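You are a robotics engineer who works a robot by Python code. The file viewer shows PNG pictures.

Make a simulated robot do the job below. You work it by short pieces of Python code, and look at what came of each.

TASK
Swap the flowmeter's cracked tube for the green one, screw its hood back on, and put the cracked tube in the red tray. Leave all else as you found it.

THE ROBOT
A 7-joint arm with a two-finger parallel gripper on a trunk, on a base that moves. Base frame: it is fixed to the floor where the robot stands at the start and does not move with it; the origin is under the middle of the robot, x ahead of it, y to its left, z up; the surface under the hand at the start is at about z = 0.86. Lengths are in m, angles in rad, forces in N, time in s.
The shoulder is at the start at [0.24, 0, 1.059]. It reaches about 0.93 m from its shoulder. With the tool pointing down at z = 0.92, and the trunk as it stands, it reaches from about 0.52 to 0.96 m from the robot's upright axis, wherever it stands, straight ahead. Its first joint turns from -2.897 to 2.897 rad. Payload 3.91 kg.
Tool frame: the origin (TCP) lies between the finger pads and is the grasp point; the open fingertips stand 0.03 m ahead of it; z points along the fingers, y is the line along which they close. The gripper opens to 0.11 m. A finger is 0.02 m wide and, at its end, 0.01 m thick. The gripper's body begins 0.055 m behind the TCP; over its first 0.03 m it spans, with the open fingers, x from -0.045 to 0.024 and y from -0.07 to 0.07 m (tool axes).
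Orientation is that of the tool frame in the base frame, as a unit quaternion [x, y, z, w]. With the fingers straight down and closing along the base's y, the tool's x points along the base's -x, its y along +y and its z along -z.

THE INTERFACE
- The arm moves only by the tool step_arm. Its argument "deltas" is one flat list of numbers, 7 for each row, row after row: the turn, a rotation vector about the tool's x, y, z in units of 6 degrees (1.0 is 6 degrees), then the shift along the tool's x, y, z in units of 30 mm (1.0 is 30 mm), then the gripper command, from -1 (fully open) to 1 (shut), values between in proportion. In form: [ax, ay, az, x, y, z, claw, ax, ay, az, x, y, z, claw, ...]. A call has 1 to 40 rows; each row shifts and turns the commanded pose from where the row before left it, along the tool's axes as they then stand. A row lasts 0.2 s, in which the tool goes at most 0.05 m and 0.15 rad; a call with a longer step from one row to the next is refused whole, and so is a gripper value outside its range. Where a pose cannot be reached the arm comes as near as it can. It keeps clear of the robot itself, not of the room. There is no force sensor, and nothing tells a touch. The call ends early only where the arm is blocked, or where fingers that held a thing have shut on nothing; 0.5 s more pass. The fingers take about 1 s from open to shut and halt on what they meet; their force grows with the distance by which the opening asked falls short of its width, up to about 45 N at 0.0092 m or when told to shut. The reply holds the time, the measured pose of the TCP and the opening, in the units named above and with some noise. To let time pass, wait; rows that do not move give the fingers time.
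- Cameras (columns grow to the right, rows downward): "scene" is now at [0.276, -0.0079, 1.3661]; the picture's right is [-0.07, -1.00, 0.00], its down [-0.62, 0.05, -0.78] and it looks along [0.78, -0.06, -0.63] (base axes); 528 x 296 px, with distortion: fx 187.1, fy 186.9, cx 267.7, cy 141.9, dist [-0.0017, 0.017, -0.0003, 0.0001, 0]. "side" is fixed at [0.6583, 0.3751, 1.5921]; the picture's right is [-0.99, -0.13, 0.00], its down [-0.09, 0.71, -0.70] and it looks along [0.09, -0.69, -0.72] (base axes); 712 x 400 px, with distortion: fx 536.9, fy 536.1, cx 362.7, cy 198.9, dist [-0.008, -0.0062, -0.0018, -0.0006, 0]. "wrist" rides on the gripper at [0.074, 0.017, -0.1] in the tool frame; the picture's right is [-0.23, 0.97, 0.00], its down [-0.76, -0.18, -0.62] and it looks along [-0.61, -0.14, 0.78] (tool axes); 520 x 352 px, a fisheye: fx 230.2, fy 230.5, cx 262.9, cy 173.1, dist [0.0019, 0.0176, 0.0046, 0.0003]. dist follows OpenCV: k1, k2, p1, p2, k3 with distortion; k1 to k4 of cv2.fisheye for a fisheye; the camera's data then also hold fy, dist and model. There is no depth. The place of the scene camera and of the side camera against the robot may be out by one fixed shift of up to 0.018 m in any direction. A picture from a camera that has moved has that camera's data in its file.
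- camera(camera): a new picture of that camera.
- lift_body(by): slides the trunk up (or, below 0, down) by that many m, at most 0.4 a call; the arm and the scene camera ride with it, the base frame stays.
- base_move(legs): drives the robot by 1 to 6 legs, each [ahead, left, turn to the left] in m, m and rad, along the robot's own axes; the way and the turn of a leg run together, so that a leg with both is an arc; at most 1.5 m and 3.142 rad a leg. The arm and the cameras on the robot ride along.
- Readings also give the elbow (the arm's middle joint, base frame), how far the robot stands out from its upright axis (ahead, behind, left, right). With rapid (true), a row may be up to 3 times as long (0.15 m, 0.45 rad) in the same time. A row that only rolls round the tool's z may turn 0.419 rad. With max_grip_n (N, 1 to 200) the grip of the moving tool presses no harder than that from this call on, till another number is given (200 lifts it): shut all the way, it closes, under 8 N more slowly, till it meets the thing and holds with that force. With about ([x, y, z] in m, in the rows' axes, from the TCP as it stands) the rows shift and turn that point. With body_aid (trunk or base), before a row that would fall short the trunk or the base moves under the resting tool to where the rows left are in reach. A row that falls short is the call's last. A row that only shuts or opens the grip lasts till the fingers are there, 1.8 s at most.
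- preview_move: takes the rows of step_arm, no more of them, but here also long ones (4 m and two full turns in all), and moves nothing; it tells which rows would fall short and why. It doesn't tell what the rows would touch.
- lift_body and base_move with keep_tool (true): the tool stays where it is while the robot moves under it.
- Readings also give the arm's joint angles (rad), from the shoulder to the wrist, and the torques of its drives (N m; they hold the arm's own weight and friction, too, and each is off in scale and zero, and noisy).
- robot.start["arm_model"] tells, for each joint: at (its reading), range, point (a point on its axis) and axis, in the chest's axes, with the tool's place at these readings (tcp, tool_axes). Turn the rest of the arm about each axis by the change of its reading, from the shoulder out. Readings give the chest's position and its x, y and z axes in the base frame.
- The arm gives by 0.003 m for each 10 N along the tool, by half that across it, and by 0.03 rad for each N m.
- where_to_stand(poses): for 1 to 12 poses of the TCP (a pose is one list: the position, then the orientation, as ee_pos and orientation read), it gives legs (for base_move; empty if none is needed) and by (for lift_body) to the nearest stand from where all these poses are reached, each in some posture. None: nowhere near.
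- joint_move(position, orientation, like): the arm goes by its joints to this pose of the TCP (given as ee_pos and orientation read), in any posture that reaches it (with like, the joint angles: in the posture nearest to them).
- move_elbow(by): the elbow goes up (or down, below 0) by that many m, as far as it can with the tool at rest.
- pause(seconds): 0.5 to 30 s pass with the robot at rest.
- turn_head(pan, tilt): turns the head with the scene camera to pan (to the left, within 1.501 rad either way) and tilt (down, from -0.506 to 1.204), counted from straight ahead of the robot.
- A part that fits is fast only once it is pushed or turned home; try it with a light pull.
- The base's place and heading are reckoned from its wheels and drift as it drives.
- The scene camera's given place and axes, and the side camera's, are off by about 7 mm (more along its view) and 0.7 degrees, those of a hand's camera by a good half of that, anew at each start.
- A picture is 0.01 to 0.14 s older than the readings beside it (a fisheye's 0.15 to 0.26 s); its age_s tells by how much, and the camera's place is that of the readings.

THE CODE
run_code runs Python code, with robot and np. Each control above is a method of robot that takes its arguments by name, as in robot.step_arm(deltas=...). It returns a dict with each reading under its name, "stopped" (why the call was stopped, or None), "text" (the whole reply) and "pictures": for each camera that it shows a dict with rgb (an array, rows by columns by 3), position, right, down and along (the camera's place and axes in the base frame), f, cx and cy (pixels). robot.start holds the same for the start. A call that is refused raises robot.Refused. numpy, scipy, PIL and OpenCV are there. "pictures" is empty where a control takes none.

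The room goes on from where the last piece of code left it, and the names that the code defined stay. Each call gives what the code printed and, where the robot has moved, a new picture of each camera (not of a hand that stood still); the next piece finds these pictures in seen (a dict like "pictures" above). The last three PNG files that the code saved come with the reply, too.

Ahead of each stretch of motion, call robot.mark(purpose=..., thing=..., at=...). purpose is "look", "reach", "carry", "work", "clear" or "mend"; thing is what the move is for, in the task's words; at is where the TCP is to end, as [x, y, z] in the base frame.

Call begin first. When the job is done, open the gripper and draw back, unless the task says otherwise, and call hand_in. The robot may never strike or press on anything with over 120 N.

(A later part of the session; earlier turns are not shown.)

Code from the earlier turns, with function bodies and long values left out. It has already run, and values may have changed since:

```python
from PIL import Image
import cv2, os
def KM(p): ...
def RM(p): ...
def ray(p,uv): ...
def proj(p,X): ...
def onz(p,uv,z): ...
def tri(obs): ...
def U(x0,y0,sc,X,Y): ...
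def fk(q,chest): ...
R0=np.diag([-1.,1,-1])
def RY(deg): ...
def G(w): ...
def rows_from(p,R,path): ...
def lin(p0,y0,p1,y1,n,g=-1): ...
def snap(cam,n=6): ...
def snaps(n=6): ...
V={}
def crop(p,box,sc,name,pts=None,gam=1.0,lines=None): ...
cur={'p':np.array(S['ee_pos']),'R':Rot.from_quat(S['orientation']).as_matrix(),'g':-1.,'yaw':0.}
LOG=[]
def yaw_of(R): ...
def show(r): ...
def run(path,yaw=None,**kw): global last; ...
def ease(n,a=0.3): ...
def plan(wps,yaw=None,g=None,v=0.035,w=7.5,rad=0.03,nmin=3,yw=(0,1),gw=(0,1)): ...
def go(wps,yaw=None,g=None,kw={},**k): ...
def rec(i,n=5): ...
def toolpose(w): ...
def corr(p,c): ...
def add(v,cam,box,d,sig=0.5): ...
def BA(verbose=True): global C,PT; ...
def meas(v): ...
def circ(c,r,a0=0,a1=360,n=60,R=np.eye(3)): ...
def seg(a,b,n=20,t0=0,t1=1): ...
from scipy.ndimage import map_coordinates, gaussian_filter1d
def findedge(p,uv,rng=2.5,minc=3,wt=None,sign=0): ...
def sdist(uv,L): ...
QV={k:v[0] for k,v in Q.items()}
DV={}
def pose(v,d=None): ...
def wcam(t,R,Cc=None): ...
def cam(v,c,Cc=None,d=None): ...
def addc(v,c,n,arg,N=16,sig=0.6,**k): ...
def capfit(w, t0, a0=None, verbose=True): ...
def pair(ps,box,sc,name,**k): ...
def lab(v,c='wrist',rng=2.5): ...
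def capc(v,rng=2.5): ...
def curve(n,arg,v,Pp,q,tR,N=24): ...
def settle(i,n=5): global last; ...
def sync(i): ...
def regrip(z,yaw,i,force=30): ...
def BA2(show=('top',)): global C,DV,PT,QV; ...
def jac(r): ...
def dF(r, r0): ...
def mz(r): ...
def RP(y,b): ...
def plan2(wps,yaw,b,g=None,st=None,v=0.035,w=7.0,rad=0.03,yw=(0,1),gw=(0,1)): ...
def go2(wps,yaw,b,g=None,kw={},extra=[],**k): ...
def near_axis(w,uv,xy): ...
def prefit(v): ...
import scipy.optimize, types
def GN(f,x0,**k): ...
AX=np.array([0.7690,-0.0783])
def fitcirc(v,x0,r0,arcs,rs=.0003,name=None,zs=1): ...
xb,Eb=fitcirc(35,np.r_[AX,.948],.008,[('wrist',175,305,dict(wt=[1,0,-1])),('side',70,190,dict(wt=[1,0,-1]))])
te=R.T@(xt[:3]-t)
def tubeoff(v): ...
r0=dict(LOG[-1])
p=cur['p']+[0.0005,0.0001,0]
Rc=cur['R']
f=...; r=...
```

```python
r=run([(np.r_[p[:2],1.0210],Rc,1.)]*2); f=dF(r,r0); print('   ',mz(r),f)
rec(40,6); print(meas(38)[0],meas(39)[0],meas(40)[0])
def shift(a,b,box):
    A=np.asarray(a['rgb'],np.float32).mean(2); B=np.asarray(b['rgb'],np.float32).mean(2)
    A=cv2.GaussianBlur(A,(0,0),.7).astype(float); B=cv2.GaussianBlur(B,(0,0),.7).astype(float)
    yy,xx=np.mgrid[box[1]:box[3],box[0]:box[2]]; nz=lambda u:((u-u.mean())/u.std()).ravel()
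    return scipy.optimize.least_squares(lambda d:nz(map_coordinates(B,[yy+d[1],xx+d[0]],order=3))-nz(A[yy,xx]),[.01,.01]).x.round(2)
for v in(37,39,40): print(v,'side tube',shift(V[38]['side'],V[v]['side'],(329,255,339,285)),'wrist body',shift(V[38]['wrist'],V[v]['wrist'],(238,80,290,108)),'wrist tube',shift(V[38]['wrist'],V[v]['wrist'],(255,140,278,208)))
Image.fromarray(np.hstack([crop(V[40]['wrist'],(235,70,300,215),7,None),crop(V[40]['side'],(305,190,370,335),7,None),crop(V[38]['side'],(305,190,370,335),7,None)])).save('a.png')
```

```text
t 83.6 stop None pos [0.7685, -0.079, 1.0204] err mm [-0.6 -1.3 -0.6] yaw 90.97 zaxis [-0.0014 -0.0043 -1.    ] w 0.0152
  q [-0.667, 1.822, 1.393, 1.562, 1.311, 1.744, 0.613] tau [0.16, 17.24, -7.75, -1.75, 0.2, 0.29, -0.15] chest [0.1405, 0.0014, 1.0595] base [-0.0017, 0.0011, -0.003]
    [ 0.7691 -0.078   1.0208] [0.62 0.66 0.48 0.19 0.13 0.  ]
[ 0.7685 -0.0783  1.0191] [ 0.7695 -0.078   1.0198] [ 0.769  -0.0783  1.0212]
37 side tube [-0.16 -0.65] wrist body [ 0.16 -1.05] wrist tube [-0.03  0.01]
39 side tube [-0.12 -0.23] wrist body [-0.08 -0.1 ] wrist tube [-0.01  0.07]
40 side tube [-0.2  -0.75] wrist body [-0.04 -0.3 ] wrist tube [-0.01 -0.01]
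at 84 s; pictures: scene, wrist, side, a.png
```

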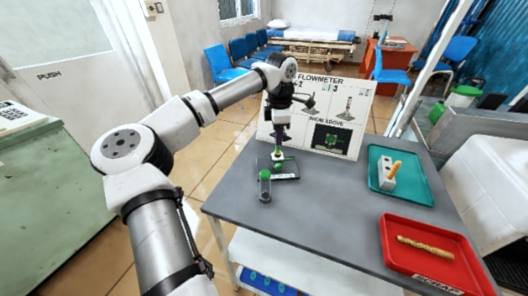

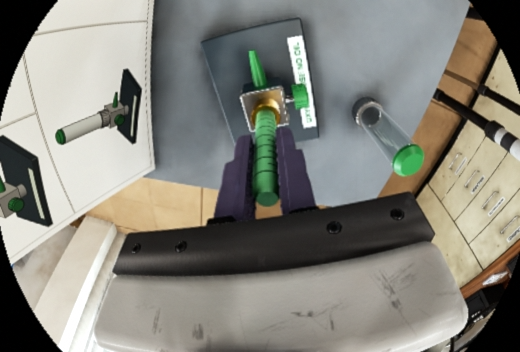

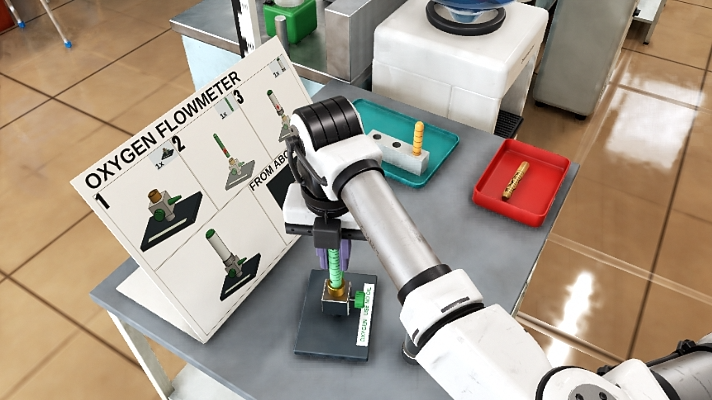

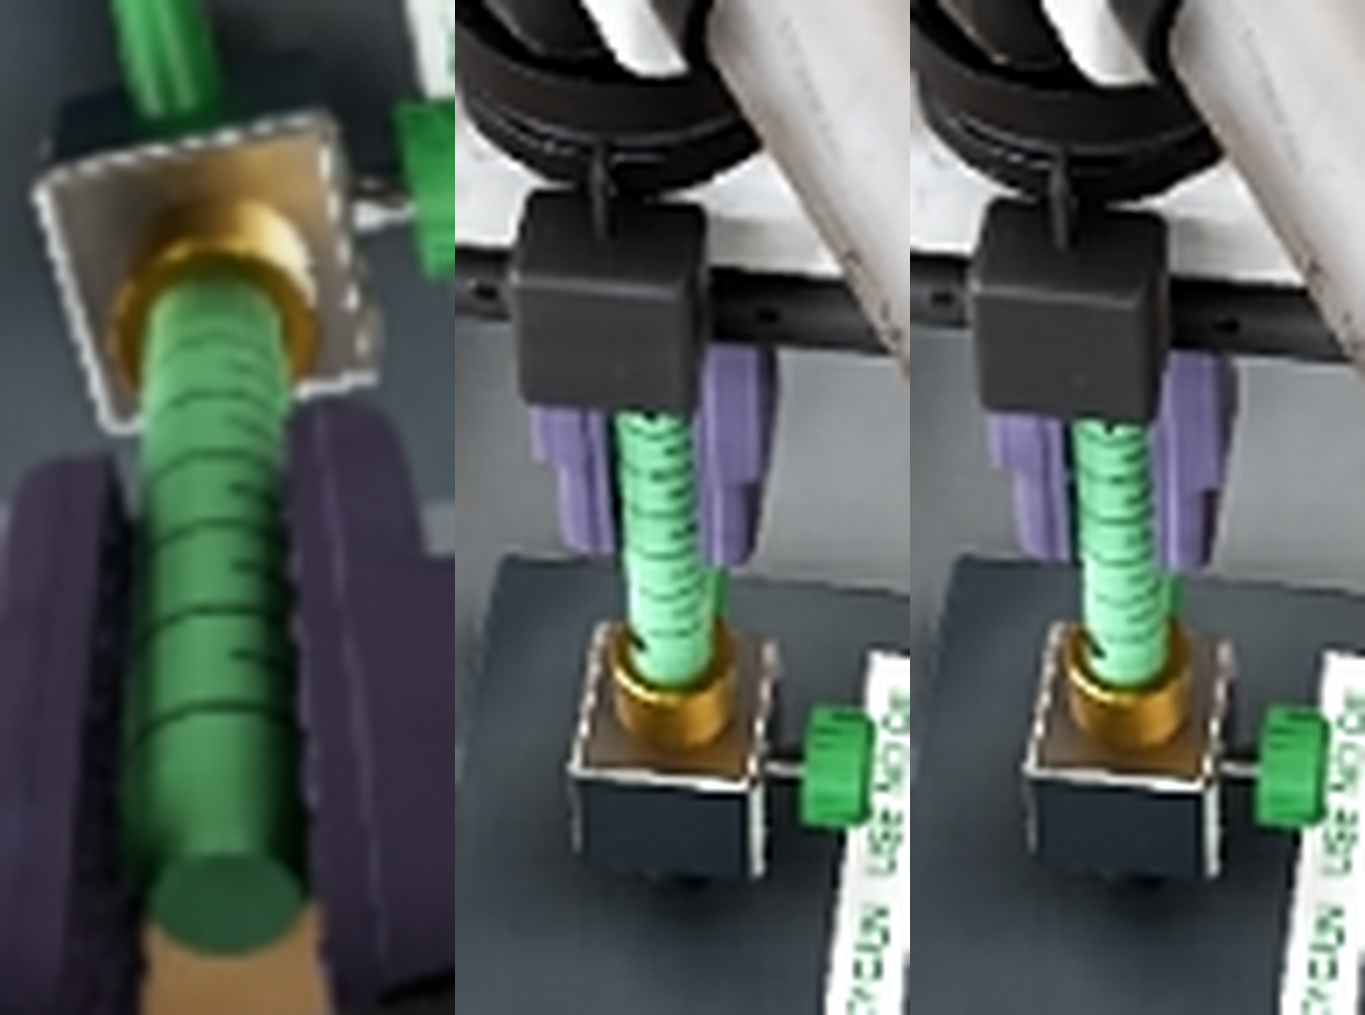

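```python
def ringprof(v,c,az,xy=None,zs=np.arange(.950,1.04,.0002),rr=.0076):
    w=cam(v,c); im=np.asarray(V[v][c]['rgb'],float)[...,1]; xy=AX if xy is None else xy; o=0
    for a in np.radians(az):
        uv=proj(w,np.c_[xy[0]+rr*np.cos(a)+0*zs,xy[1]+rr*np.sin(a)+0*zs,zs]); o=o+map_coordinates(im,[uv[:,1],uv[:,0]],order=3)
    o=o/len(az); return zs,o/gaussian_filter1d(o,20)
from scipy.signal import find_peaks
for v in(22,23,24,25,37,38,39,40):
    z,o=ringprof(v,'side',np.arange(85,125,4)); o=gaussian_filter1d(o,3); pk=find_peaks(-o,prominence=.03)[0]; print(v,'side',z[pk].round(4))
for v in(24,38,40):
    z,o=ringprof(v,'side',np.arange(35,60,4),zs=np.arange(.947,.97,.0002)); print(v,'mark',z[np.argmin(gaussian_filter1d(o,5)[15:])+15])
for v,az in((26,(215,250)),(27,(215,250)),(24,(225,255)),(38,(250,300)),(40,(250,300))):
    z,o=ringprof(v,'wrist',np.arange(*az,3)); o=gaussian_filter1d(o,2); pk=find_peaks(-o,prominence=.05)[0]; print(v,'wrist',z[pk].round(4))
pair([V[24]['side'],V[38]['side']],(322,255,350,305),22,'a.png')
```

```text
22 side [0.962  0.9694 0.9758 0.9824 0.9892 1.0024 1.015  1.0214 1.0274]
23 side [0.962  0.9694 0.9758 0.9824 0.9892 1.0024 1.015  1.0214 1.0274]
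24 side [0.962  0.9694 0.9758 0.9824 0.9892 1.0024 1.015  1.0214 1.0274]
25 side [0.962  0.9694 0.9758 0.9824 0.9892 1.0024 1.015  1.0214 1.0274]
37 side [0.963  0.97   0.9758 0.9826 0.9896 0.9958 1.0028 1.009  1.0154 1.022  1.0274 1.0352]
38 side [0.9616 0.9684 0.9742 0.9816 0.9874 0.994  1.001  1.007  1.0142 1.0202 1.0254 1.033 ]
39 side [0.9618 0.9692 0.9756 0.982  0.9882 0.9948 1.0014 1.0078 1.0144 1.0208 1.027  1.0344]
40 side [0.9636 0.9704 0.9762 0.983  0.9898 0.9962 1.003  1.0092 1.0156 1.0226 1.0276 1.0356]
24 mark 0.9547999999999991
38 mark 0.9539999999999992
40 mark 0.955799999999999
26 wrist [0.9628 0.9692 0.9758 0.9822 0.9886 0.9952 1.0016 1.0082 1.0148 1.0212 1.0276 1.0312]
27 wrist [0.9634 0.97   0.9766 0.9832 0.9896 0.9964 1.003  1.0096 1.016  1.0226 1.0254 1.0288 1.0326]
24 wrist [0.963  0.9696 0.9762 0.9828 0.9894 0.9962 1.0028 1.0094 1.016  1.0226 1.029 ]
38 wrist [0.9628 0.9766 0.9896 1.0028 1.0162 1.0294]
40 wrist [0.9652 0.9788 0.9916 1.0048 1.0182 1.0246 1.0312]
at 84 s; pictures: a.png
```

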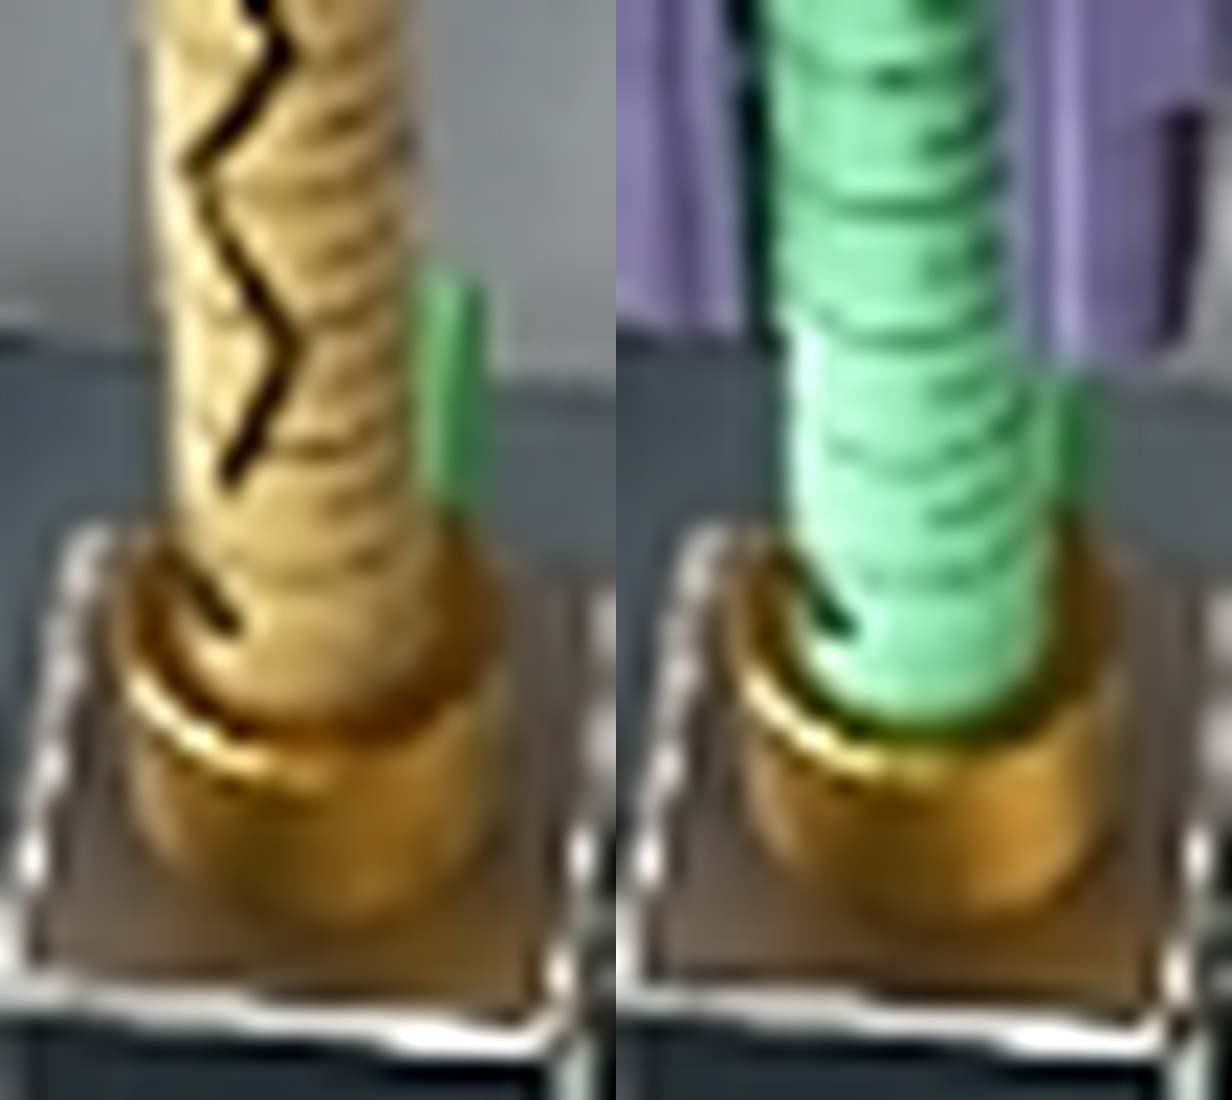

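```python
robot.mark(purpose='work',thing="green tube",at=[*AX,1.019])
r=run([(np.r_[p[:2],z],Rc,1.) for z in(1.025,1.033,1.038)]); print('   ',mz(r),dF(r,r0))
rec(41,4); t,R=meas(41); print('end',t+R@te,'bore',xb)
r=run([(np.r_[p[:2],z],Rc,1.) for z in(1.036,1.033,1.029)]); f=dF(r,r0); print('   ',mz(r),f)
if f[2]>-5:
    r=run([(np.r_[p[:2]+k*np.array([.0007,-.0007]),z],Rc,1.) for z,k in((1.024,0),(1.020,0),(1.016,.3),(1.012,.65),(1.008,1),(1.008,1))],max_grip_n=30); f=dF(r,r0); print('   ',mz(r),f)
rec(42,6)
for v in(42,): print(v,'side tube',shift(V[38]['side'],V[v]['side'],(329,255,339,285)),'wrist tube',shift(V[38]['wrist'],V[v]['wrist'],(255,140,278,208)),'stand',shift(V[0]['side'],V[v]['side'],(345,280,380,360)))
```

```text
t 84.7 stop None pos [0.7691, -0.0774, 1.0381] err mm [0.  0.3 0.1] yaw 91.05 zaxis [-0.0014 -0.0014 -1.    ] w 0.0152
  q [-0.66, 1.847, 1.375, 1.538, 1.292, 1.768, 0.621] tau [0.34, 16.04, -7.87, -1.08, 0.04, -0.04, -0.08] chest [0.1405, 0.0016, 1.0595] base [-0.0017, 0.0011, -0.003]
    [ 0.7694 -0.0771  1.0387] [-0.77  0.32 -1.18 -0.12 -0.21 -0.07]
end [ 0.7691 -0.0769  0.9505] bore [ 0.7689 -0.0778  0.9474  0.0079]
t 85.8 stop None pos [0.7703, -0.0777, 1.0292] err mm [1.2 0.  0.2] yaw 90.97 zaxis [-0.0028 -0.0029 -1.    ] w 0.0152
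  q [-0.663, 1.834, 1.386, 1.55, 1.302, 1.754, 0.616] tau [0.24, 16.14, -7.77, -0.94, 0.11, -0.01, -0.06] chest [0.1405, 0.0015, 1.0595] base [-0.0017, 0.0011, -0.003]
    [ 0.7702 -0.0774  1.0292] [-1.13  0.52 -1.41 -0.09 -0.31 -0.09]
t 87.0 stop None pos [0.7683, -0.0787, 1.0194] err mm [-1.5 -0.3 11.4] yaw 90.97 zaxis [ 0.0015 -0.0042 -1.    ] w 0.0151
  q [-0.665, 1.82, 1.4, 1.564, 1.318, 1.737, 0.611] tau [0.86, 9.13, -0.61, 0.17, 0.01, -0.2, -0.11] chest [0.1375, 0.0012, 1.0605] base [-0.0017, 0.0011, -0.003]
    [ 0.7681 -0.0783  1.019 ] [  0.82  -0.77 -20.07  -0.05   0.04  -0.04]
42 side tube [-0.03 -0.04] wrist tube [0.02 0.07] stand [-0.12 -0.05]
at 87 s; pictures: scene, wrist, side
```

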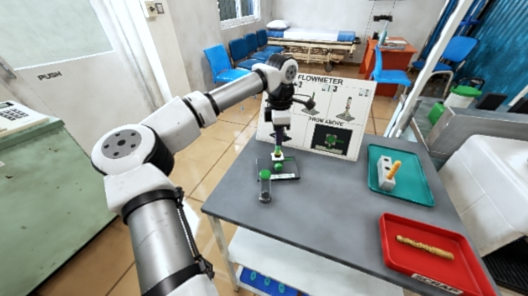

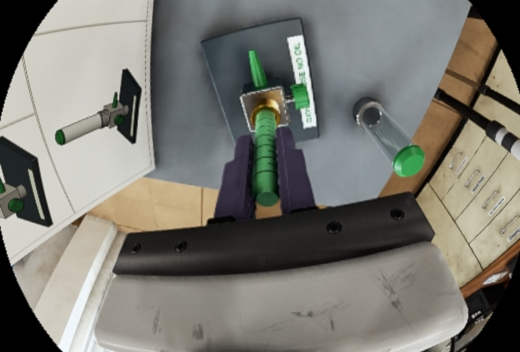

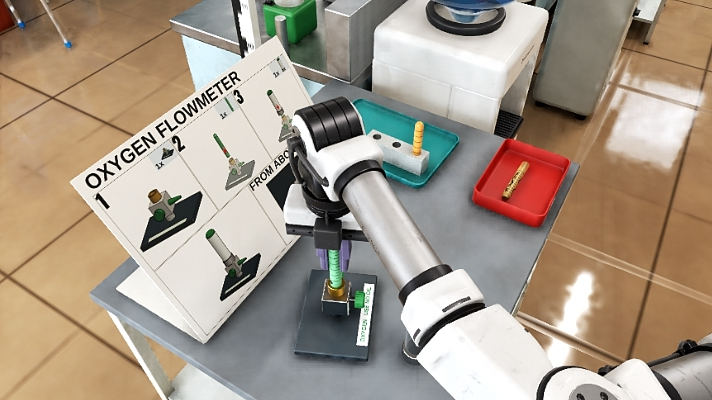

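```python
robot.mark(purpose='clear',thing="green tube",at=[*AX,1.09])
pn=np.r_[p[:2]+[-0.0003,-0.0004],1.0175]
r=run([(pn-[0,0,.003],Rc,1.),(pn,Rc,1.),(pn,Rc,G(0.056))])
rec(43,4); sync(43)
print('side tube',shift(V[42]['side'],V[43]['side'],(329,255,339,285)))
# hood on the table, from the wrist pictures
t,R=meas(25); ht=t+R@capfit(V[25]['wrist'],[0,0,-0.0305]); print('hood top at release',ht)
xh,Eh=fitcirc(43,ht,.012,[('wrist',0,340,{})],zs=.0005)
ph=np.r_[ht[:2],0.9514]
robot.mark(purpose='reach',thing="flowmeter's hood",at=list(ph))
wps=[[*AX,1.105],[*ph[:2],1.105],ph]
if np.linalg.norm(xh[:2]-ht[:2])<.004:
    r=go2(wps,275,0,yw=(.13,.72),rad=.035,w=8.2,extra=[ph])
    if r:
        rec(44,5); print(meas(44)); c=capfit(V[44]['wrist'],[0,0,-0.0305])
        pair([V[24]['side'],V[44]['side']],(315,230,360,320),14,'a.png')
        for v in(24,44):
            z,o=ringprof(v,'side',np.arange(85,125,4)); o=gaussian_filter1d(o,3); pk=find_peaks(-o,prominence=.03)[0]; print(v,'side',z[pk].round(4))
```

```text
t 88.3 stop None pos [0.7695, -0.0787, 1.0178] err mm [ 0.7 -0.6  0.3] yaw 90.97 zaxis [-0.0085  0.0028 -1.    ] w 0.0556
  q [-0.663, 1.822, 1.4, 1.56, 1.311, 1.744, 0.611] tau [0.49, 16.62, -8.05, -1.36, 0.03, 0.05, -0.13] chest [0.1393, -0.0009, 1.0591] base [-0.0017, 0.0011, -0.003]
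side tube [-0.23 -0.42]
cap in tool mm [  0.25  -0.56 -30.73] rms 0.55
hood top at release [ 0.6453 -0.0292  0.9823]
[ 0.6446 -0.0301  0.9824  0.0121] rms 0.72
t 94.6 stop None pos [0.644, -0.028, 0.9503] err mm [-1.3  1.2 -1.1] yaw -85.38 zaxis [ 0.0029 -0.0027 -1.    ] w 0.0556
  q [-1.028, 1.864, 1.468, 2.112, 1.269, 1.501, -2.738] tau [0.95, 12.96, -7.52, -1.28, 0.13, 0.0, -0.17] chest [0.1397, -0.0003, 1.0598] base [-0.0017, 0.0011, -0.003]
(array([ 0.6445, -0.0283,  0.9501]), array([[-0.0791,  0.9969,  0.0031],
       [ 0.9969,  0.0792, -0.0035],
       [-0.0037,  0.0028, -1.    ]]))
cap in tool mm [ -1.36   0.66 -29.2 ] rms 0.73
24 side [0.962  0.9694 0.9758 0.9824 0.9892 1.0024 1.015  1.0214 1.0274]
44 side [0.962  0.9694 0.9756 0.9822 0.989  0.9952 1.0024 1.0082 1.015  1.0214 1.0274]
at 95 s; pictures: scene, wrist, side, a.png
```

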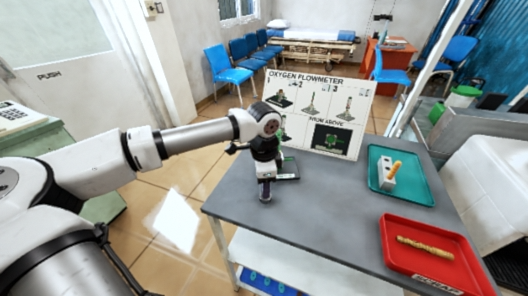

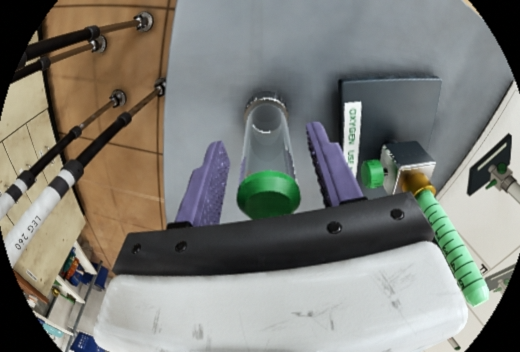

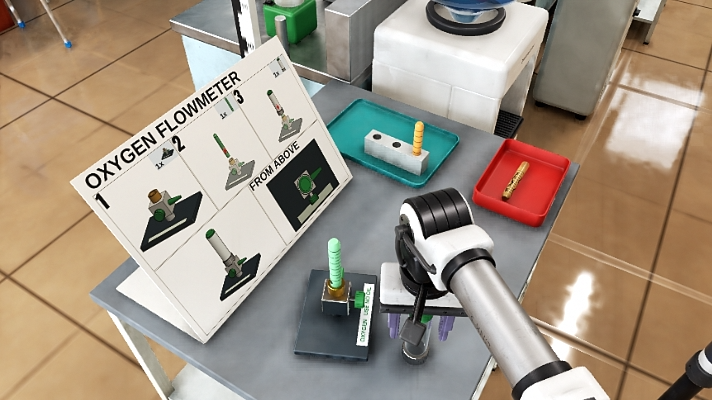

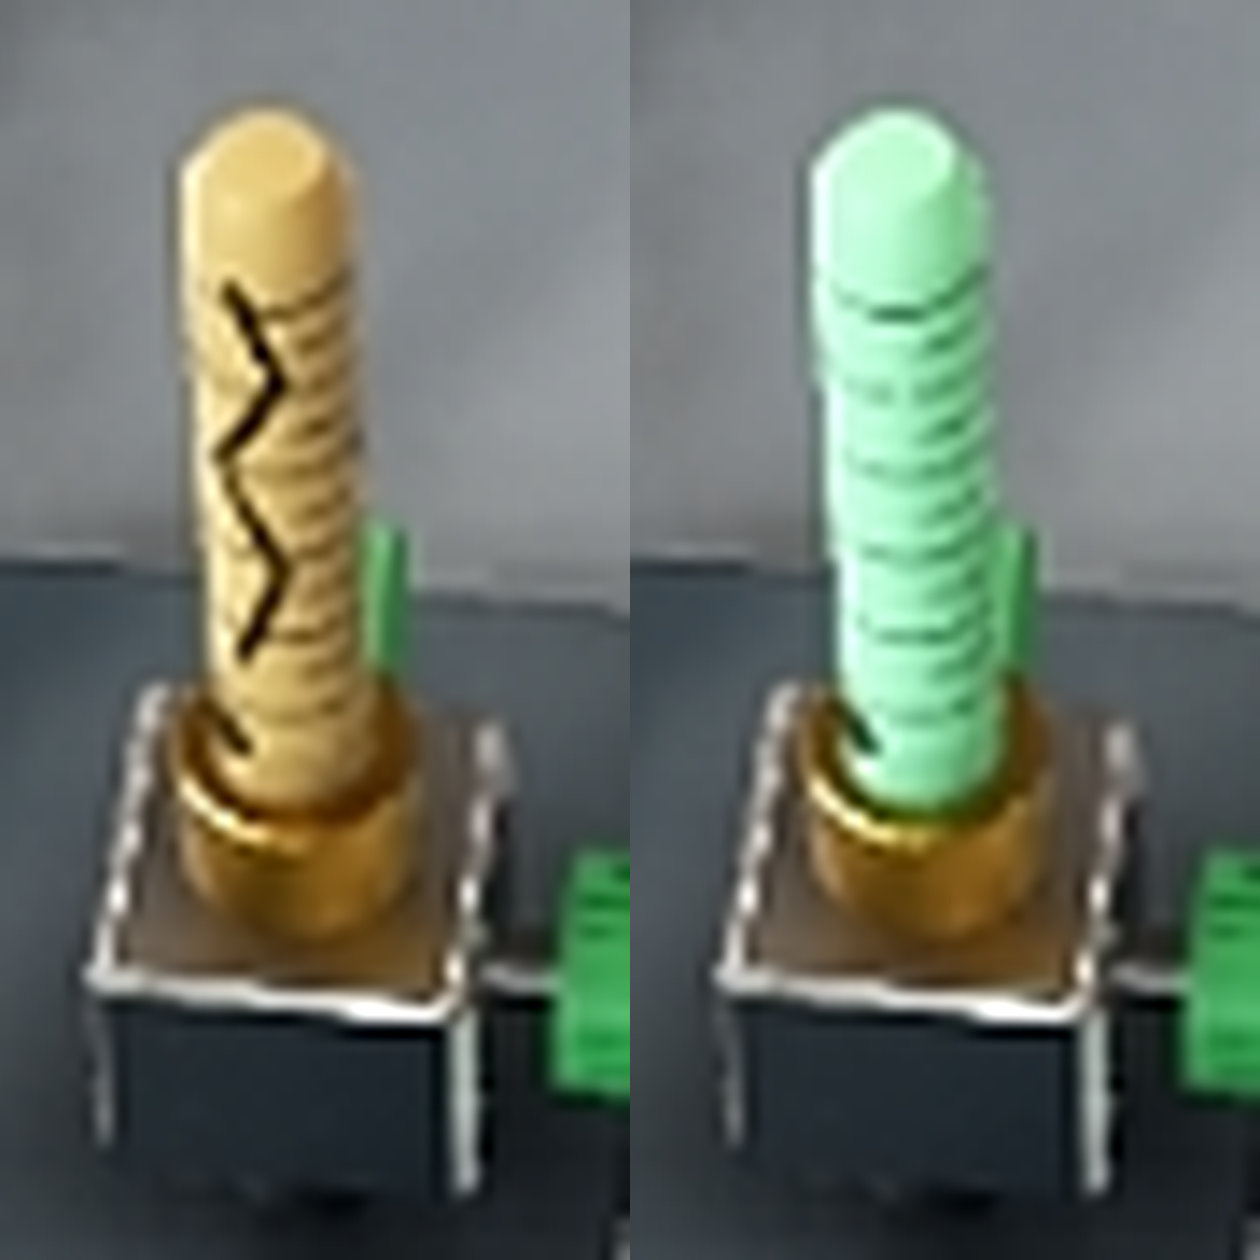

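```python
settle(45)
for z in(-.0305,-.032): c=capfit(V[45]['wrist'],[-.001,0.0005,z])
print('reference grips'); 
for v in(4,7,12,20): capfit(V[v]['wrist'],[0,0,-.0313])
t,R=meas(45); print(R.T@(xh[:3]-t),R.T@(ht-t))
```

```text
t 95.1 stop None pos [0.6439, -0.0279, 0.9508] err mm [-1.4  1.3 -0.6] yaw -85.54 zaxis [ 0.0029 -0.0027 -1.    ] w 0.0556
  q [-1.03, 1.864, 1.466, 2.112, 1.267, 1.503, -2.738] tau [0.51, 13.26, -7.49, -2.01, 0.02, 0.12, -0.1] chest [0.1398, -0.0003, 1.0597] base [-0.0017, 0.0011, -0.003]
  meas [ 0.6444 -0.028   0.9507] cmd [ 0.6453 -0.0292  0.9514]
cap in tool mm [ -2.45   0.64 -31.27] rms 0.5
cap in tool mm [ -1.83   0.73 -32.02] rms 0.54
reference grips
cap in tool mm [  0.06   0.03 -31.27] rms 0.6
cap in tool mm [  0.07  -0.01 -31.25] rms 0.85
cap in tool mm [ -0.27   0.02 -31.28] rms 0.78
cap in tool mm [  0.14  -0.38 -31.31] rms 0.7
[-0.0022  0.0001 -0.0317] [-0.0014  0.0009 -0.0317]
at 95 s; pictures: scene, wrist, side
```

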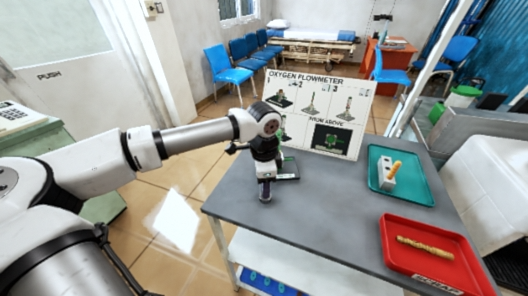

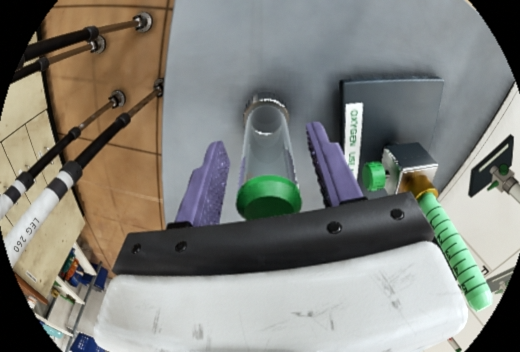

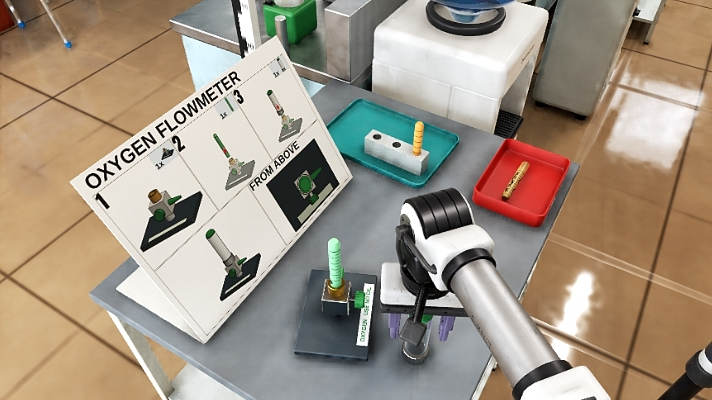

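```python
sync(45); pp=t+R@np.array([-0.0019,0.0007,0])+[0,0,.0005]
r=run([(pp,R,G(0.046)),(pp,R,G(0.039)),(pp,R,G(0.039))])
rec(46,4); print(meas(46)[0]); c=capfit(V[46]['wrist'],[0,0,-.0315])
if np.abs(c[:2]).max()<.0008:
    r=run([(pp,R,1.)],max_grip_n=30)
    rec(47,4); print(meas(47)[0]); c=capfit(V[47]['wrist'],[0,0,-.0315])
```

```text
t 96.2 stop None pos [0.645, -0.0298, 0.9502] err mm [-0.3  0.  -1. ] yaw -85.38 zaxis [ 0.0029 -0.0027 -1.    ] w 0.0387
  q [-1.023, 1.866, 1.468, 2.107, 1.267, 1.501, -2.74] tau [0.63, 12.84, -7.33, -1.82, 0.05, 0.07, -0.13] chest [0.1398, -0.0003, 1.0597] base [-0.0017, 0.0011, -0.003]
[ 0.6455 -0.0297  0.9507]
cap in tool mm [ -0.15  -0.33 -31.57] rms 0.39
t 97.2 stop None pos [0.6449, -0.0298, 0.9503] err mm [-0.4  0.  -0.9] yaw -85.38 zaxis [ 0.0029 -0.0027 -1.    ] w 0.0322
  q [-1.023, 1.866, 1.468, 2.107, 1.267, 1.503, -2.74] tau [0.74, 12.66, -7.41, -1.8, 0.06, 0.1, -0.13] chest [0.1398, -0.0003, 1.0597] base [-0.0017, 0.0011, -0.003]
[ 0.6454 -0.0296  0.9508]
cap in tool mm [ -0.21   0.18 -31.56] rms 0.54
at 97 s; pictures: scene, wrist, side
```

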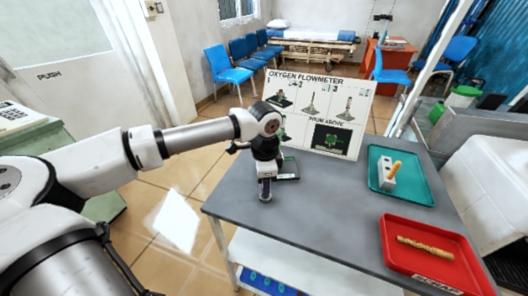

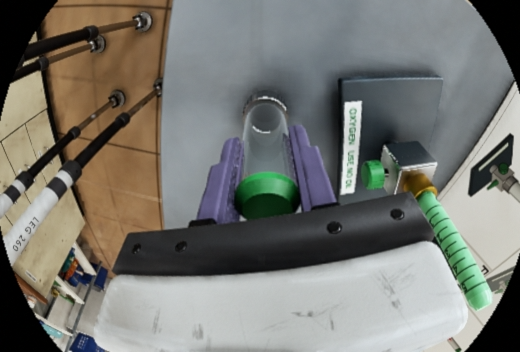

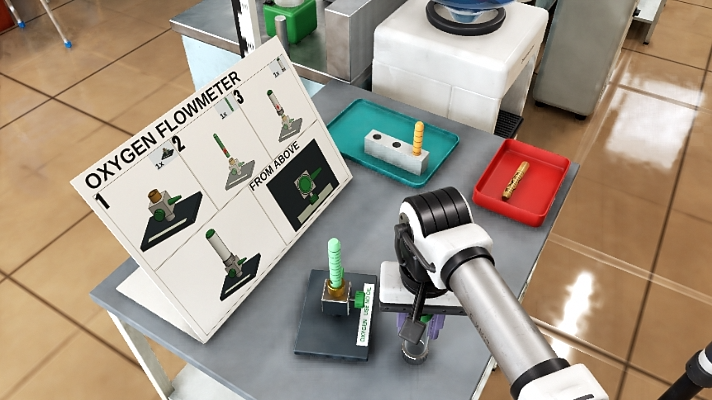

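```python
sync(47)
robot.mark(purpose='carry',thing="flowmeter's hood",at=[*AX,1.026])
r=go2([[*cur['p'][:2],1.165],[*AX,1.165],[*AX,1.143]],288,0,rad=.07,yw=(.4,.95))
if r:
    rec(48,4); t,R=meas(48); e=(t+R@[0,0,.091])[:2]-AX; print('rim off',e*1e3)
    if np.linalg.norm(e)<.004:
        sync(48); r=go2([[*AX,1.044]],288,0,v=.025,extra=[[*AX,1.044]])
        rec(49,5); t,R=meas(49); e=(t+R@[0,0,.091])[:2]-AX; print('rim off',e*1e3,t,R[:,2])
        ims=[]
        for c,box,sc in(('wrist',(232,70,302,140),11),('side',(300,245,370,315),11)):
            w=cam(49,c); L=[proj(w,circ([*AX,t[2]-z],.019)) for z in(.091,.072)]
            ims.append(np.hstack([crop(V[49][c],box,sc,None,gam=.9),crop(V[49][c],box,sc,None,gam=.9,lines=L)]))
        Image.fromarray(ims[0]).save('a.png'); Image.fromarray(ims[1]).save('b.png')
```

```text
t 100.1 stop None pos [0.7695, -0.079, 1.1424] err mm [ 0.5 -0.7 -0.6] yaw -71.77 zaxis [ 0.0032 -0.0023 -1.    ] w 0.0322
  q [-0.634, 2.121, 1.445, 1.346, 1.052, 1.789, -2.697] tau [0.57, 15.58, -7.16, -3.02, 0.12, 0.02, -0.08] chest [0.1412, -0.0005, 1.0591] base [-0.0017, 0.0011, -0.003]
rim off [ 1.4617 -0.8136]
t 101.8 stop None pos [0.7687, -0.0769, 1.0432] err mm [-0.3  1.4 -0.8] yaw -72.27 zaxis [-0.0035 -0.0048 -1.    ] w 0.0322
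  q [-0.679, 1.998, 1.517, 1.531, 1.14, 1.637, -2.759] tau [0.6, 16.56, -7.78, -3.0, 0.05, 0.2, -0.06] chest [0.1412, -0.0004, 1.0589] base [-0.0017, 0.0011, -0.003]
rim off [-0.2505  0.1656] [ 0.7692 -0.0779  1.0434] [-0.0047 -0.003  -1.    ]
at 102 s; pictures: scene, wrist, side, a.png, b.png
```

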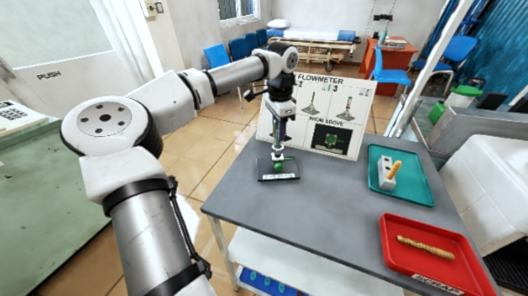

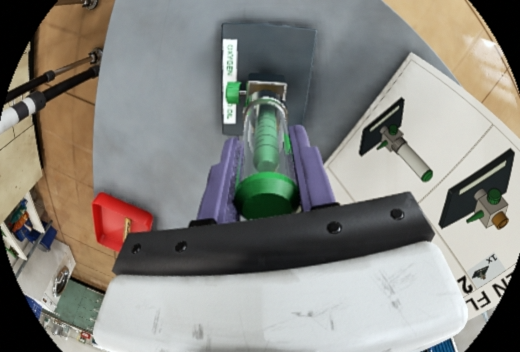

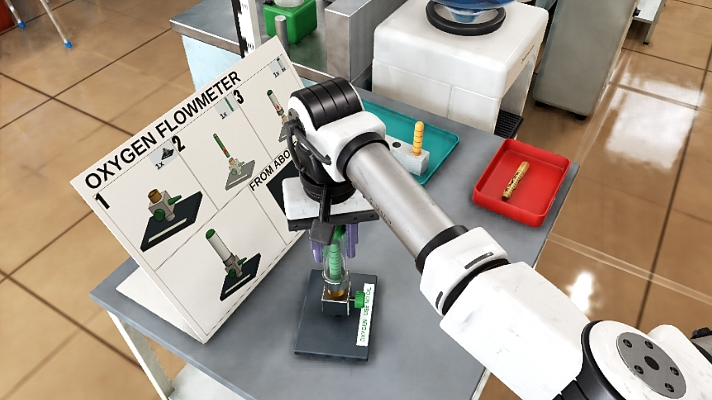

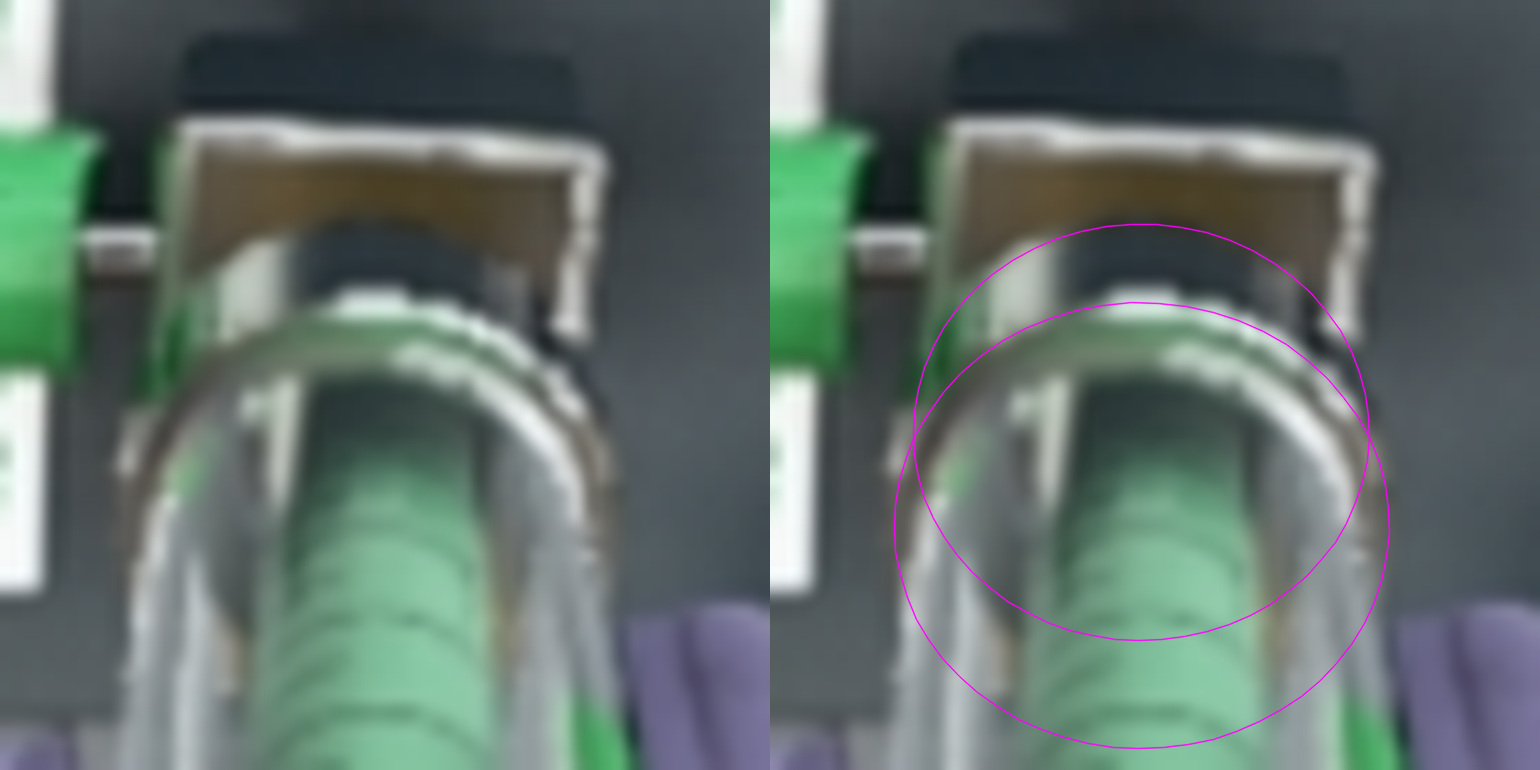

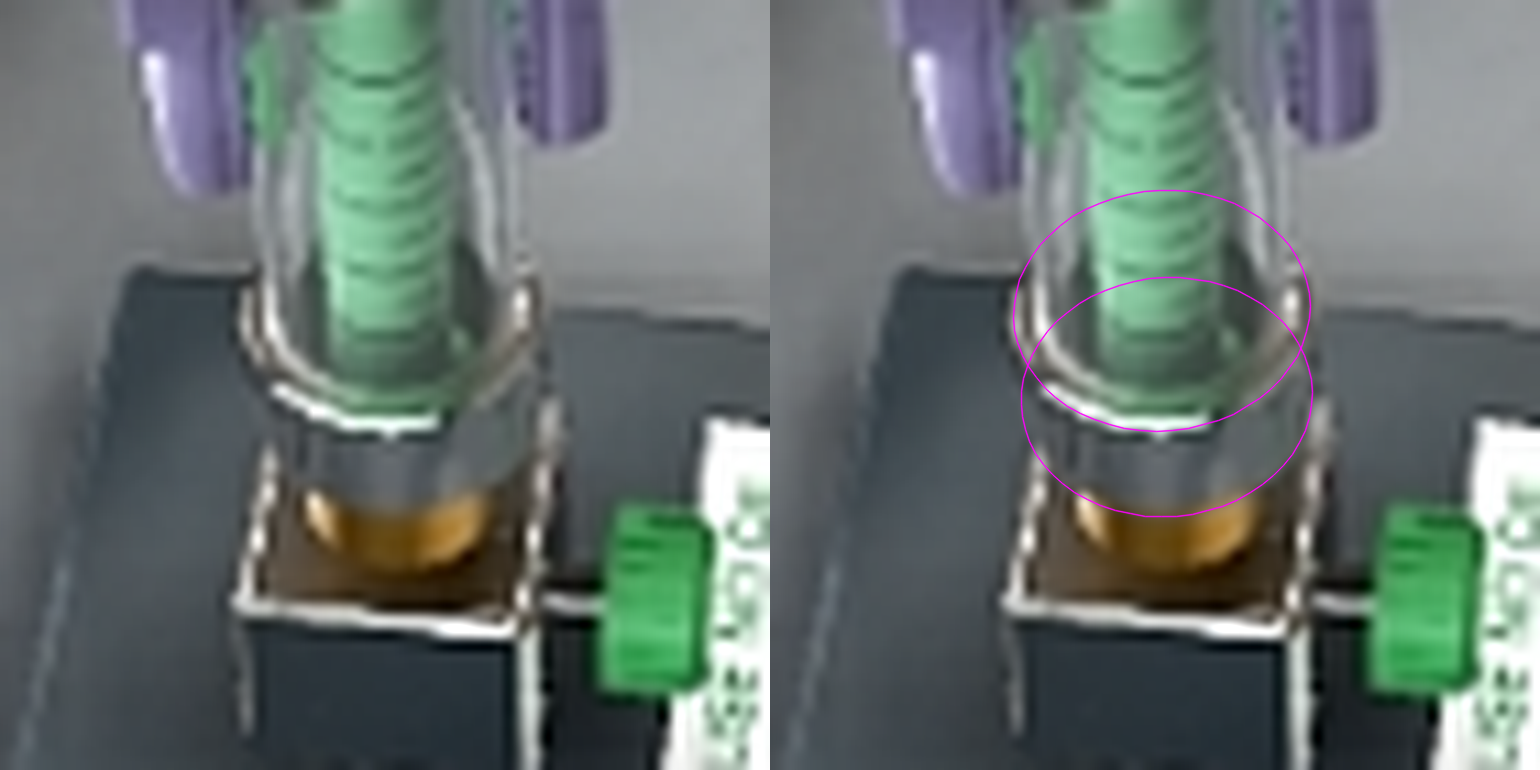

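```python
r0=LOG[-1]; p=cur['p'].copy(); Rc=cur['R']
r=run([(np.r_[p[:2],z],Rc,1.) for z in(1.042,1.038,1.034)]); f=dF(r,r0); print('   ',mz(r),f)
if f[2]>-4:
    r=run([(np.r_[p[:2],z],Rc,1.) for z in(1.030,1.026,1.0235)]); f=dF(r,r0); print('   ',mz(r),f)
rec(50,5); print(meas(50)[0])
pair([V[4]['side'],V[18]['side'],V[50]['side']],(305,260,375,330),8,'a.png',gam=.8)
```

```text
t 102.7 stop None pos [0.7673, -0.0782, 1.0389] err mm [-1.7  0.1  4.9] yaw -72.02 zaxis [ 0.0028  0.0004 -1.    ] w 0.0322
  q [-0.681, 1.995, 1.524, 1.545, 1.148, 1.625, -2.768] tau [1.09, 13.11, -5.02, -1.5, -0.19, -0.33, -0.19] chest [0.139, -0.0002, 1.0585] base [-0.0017, 0.0011, -0.003]
    [ 0.7674 -0.0784  1.0379] [-0.16 -1.49 -9.36 -0.24 -0.16  0.13]
[ 0.7675 -0.0786  1.0382]
at 103 s; pictures: scene, wrist, side, a.png
```

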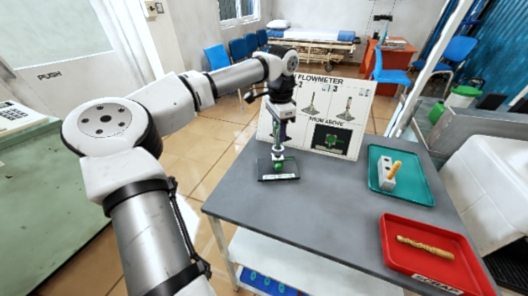

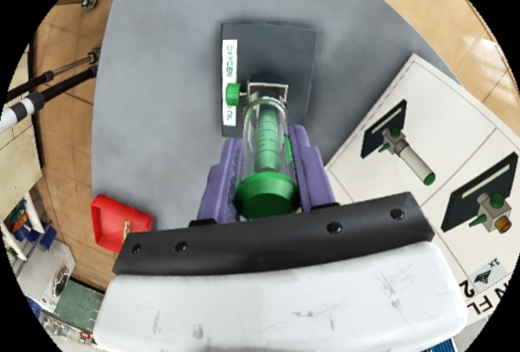

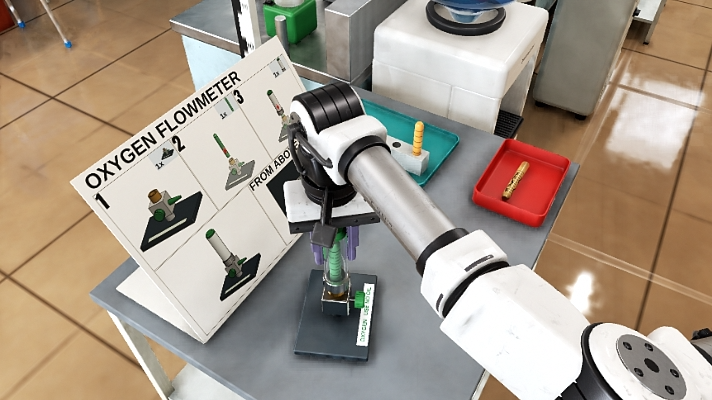

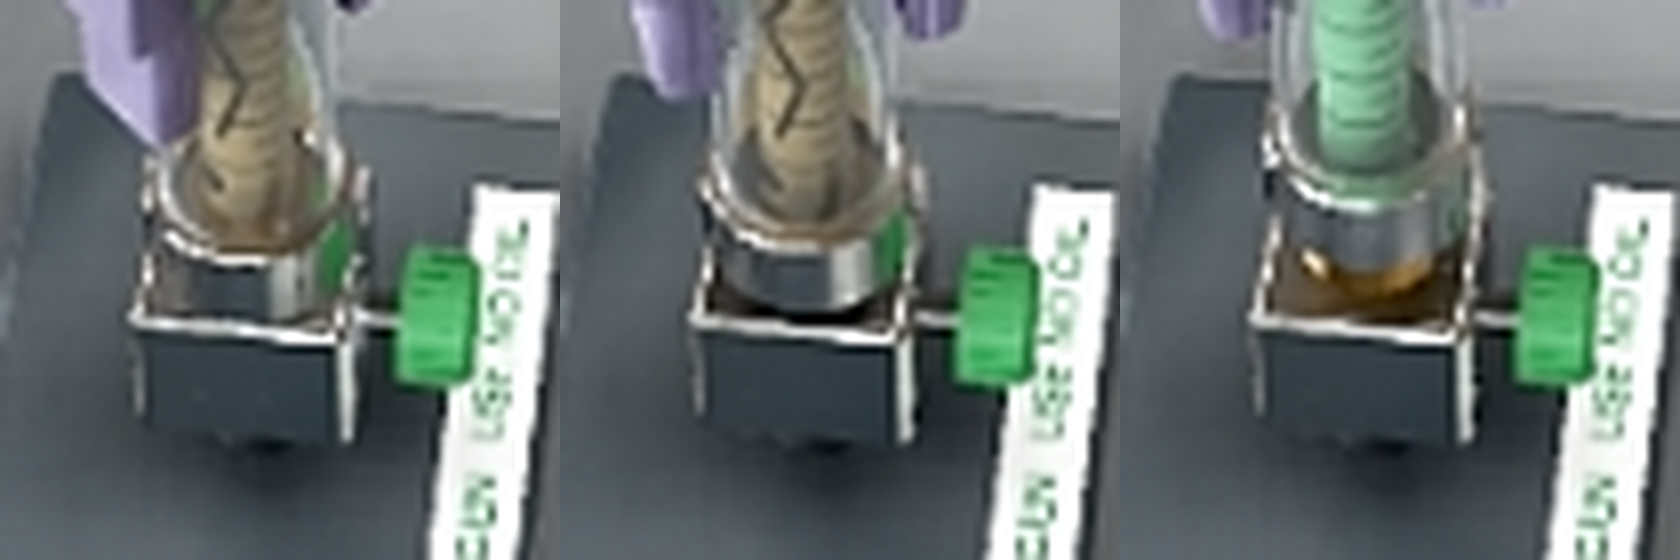

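```python
t,R=meas(50); print('rim off by readings',((t+R@[0,0,.091])[:2]-AX)*1e3)
def collar(v):
    t,R=meas(v); ims=[]
    for c,box,sc in(('wrist',(232,70,302,140),12),('side',(300,245,370,315),12)):
        w=cam(v,c); L=[proj(w,circ([*AX,t[2]-z],.019)) for z in(.091,.072)]+[proj(w,[PT[k] for k in('Bnl','Bfl','Bfr','Bnr','Bnl')])]
        ims.append(crop(V[v][c],box,sc,None,gam=.9,lines=L))
    Image.fromarray(np.hstack(ims)).save('a.png')
collar(50)
print('side collar shift',shift(V[49]['side'],V[50]['side'],(321,268,351,288)),'expected if centred',proj(cam(50,'side'),[*AX,.9662])-proj(cam(50,'side'),[*AX,.9714]))
```

```text
rim off by readings [-1.347  -0.1937]
side collar shift [0.26 2.  ] expected if centred [0.1213 2.1806]
at 103 s; pictures: a.png
```

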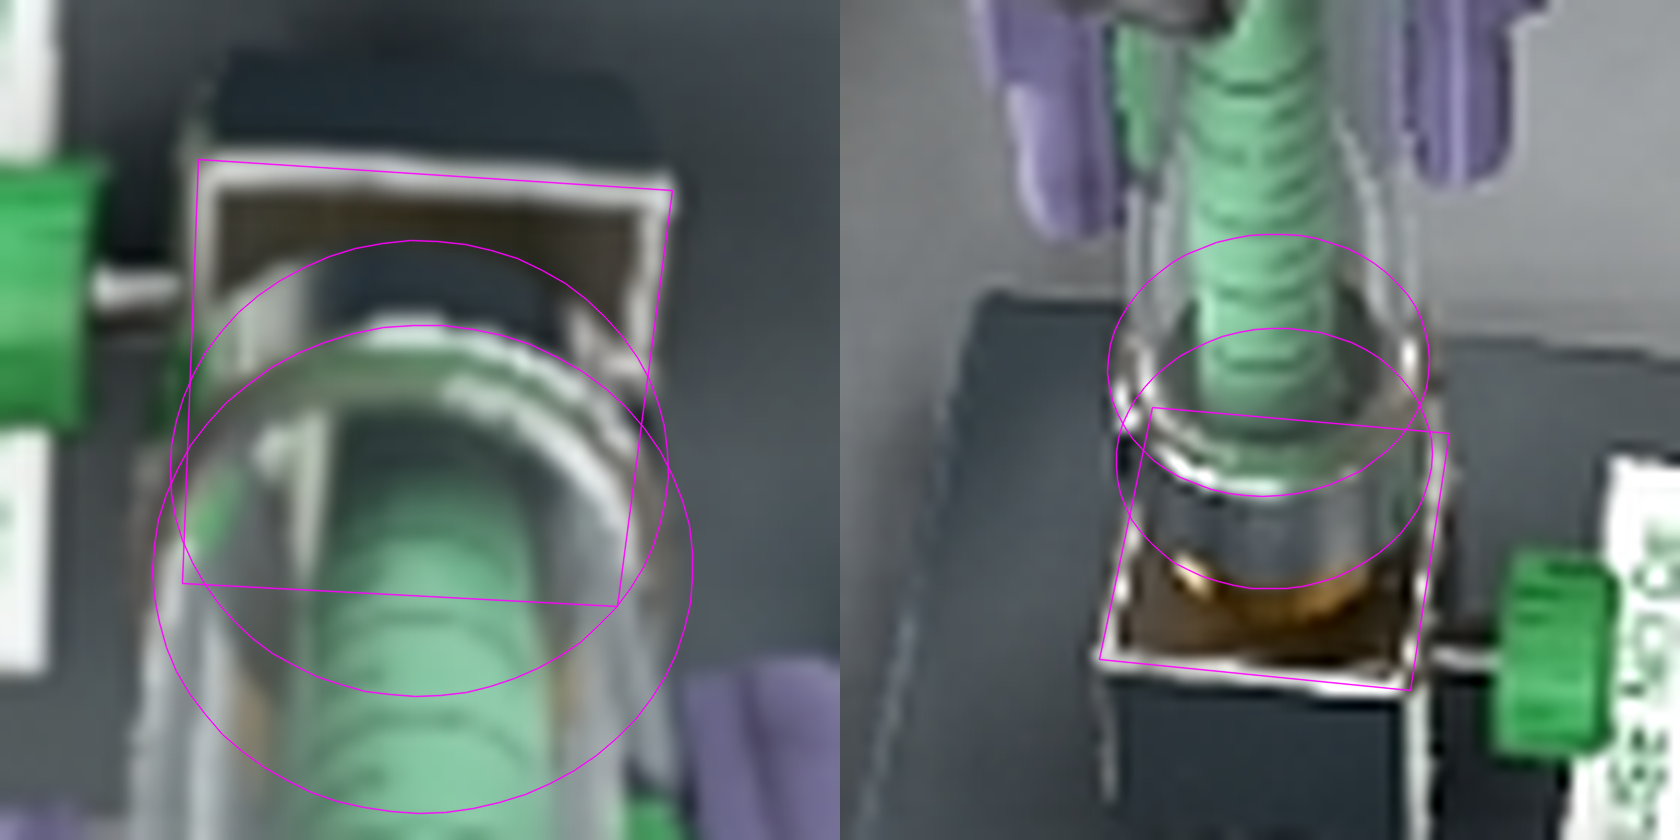

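```python
def regpose(v,ref):
    a=cv2.GaussianBlur(np.asarray(V[ref]['wrist']['rgb'],np.float32).mean(2),(0,0),.8).astype(float); b=cv2.GaussianBlur(np.asarray(V[v]['wrist']['rgb'],np.float32).mean(2),(0,0),.8).astype(float)
    g1=np.array([[x,y,QV['zp']] for x in np.linspace(.714,.739,14) for y in np.linspace(-.14,-.018,70) if not -.115<y<-.06])
    g2=np.array([[x,y,QV['zb']] for x in np.linspace(.746,.793,50) for y in np.linspace(-.068,-.055,14) if y>-.063 or abs(x-.769)>.015])
    sm=lambda im,uv: map_coordinates(im,[uv[:,1],uv[:,0]],order=3); nz=lambda u:(u-u.mean())/u.std()
    A=[nz(sm(a,proj(cam(ref,'wrist'),g))) for g in(g1,g2)]
    f=lambda d:np.r_[np.concatenate([nz(sm(b,proj(cam(v,'wrist',d=d),g)))-AA for g,AA in zip((g1,g2),A)])/.6,d/np.array([.0006,.0006,.0003]+[.0015]*3)]
    s=scipy.optimize.least_squares(lambda d:f(d*1e-3),np.zeros(6)+1e-2); DV[v]=s.x*1e-3; print('dv',v,s.x.round(2))
def collar_in_tool(v):
    p=wcam(np.zeros(3),R0); p['rgb']=V[v]['wrist']['rgb']; im=np.asarray(p['rgb'],float).mean(2); out=[]
    rs=np.arange(.012,.023,.0001)
    for a in np.radians(np.arange(90,255,3)):
        uv=proj(p,np.c_[rs*np.cos(a),rs*np.sin(a),rs*0-.0725]); out.append(map_coordinates(im,[uv[:,1],uv[:,0]],order=3))
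    return np.array(out)
for ref in(7,12):
    regpose(50,ref)
    for v in(ref,50):
        t,R=pose(v); print(v,'boss axis in tool at rim',(R.T@(np.r_[AX,t[2]-.091]-t)*1e3).round(2))
    print('collar shift px',shift(V[ref]['wrist'],V[50]['wrist'],(250,94,287,112)))
pair([V[7]['wrist'],V[12]['wrist'],V[50]['wrist']],(240,75,295,125),11,'a.png')
```

```text
dv 50 [ 0.93 -0.11 -0.28 -0.55  4.47  1.37]
7 boss axis in tool at rim [ 0.1   0.27 91.  ]
50 boss axis in tool at rim [ 0.08  0.89 91.  ]
collar shift px [-1.44 -0.29]
dv 50 [ 1.16 -0.27 -0.11 -0.71  3.77  0.46]
12 boss axis in tool at rim [-0.26 -0.01 91.  ]
50 boss axis in tool at rim [ 0.34  0.67 91.  ]
collar shift px [-1.36 -1.03]
at 103 s; pictures: a.png
```

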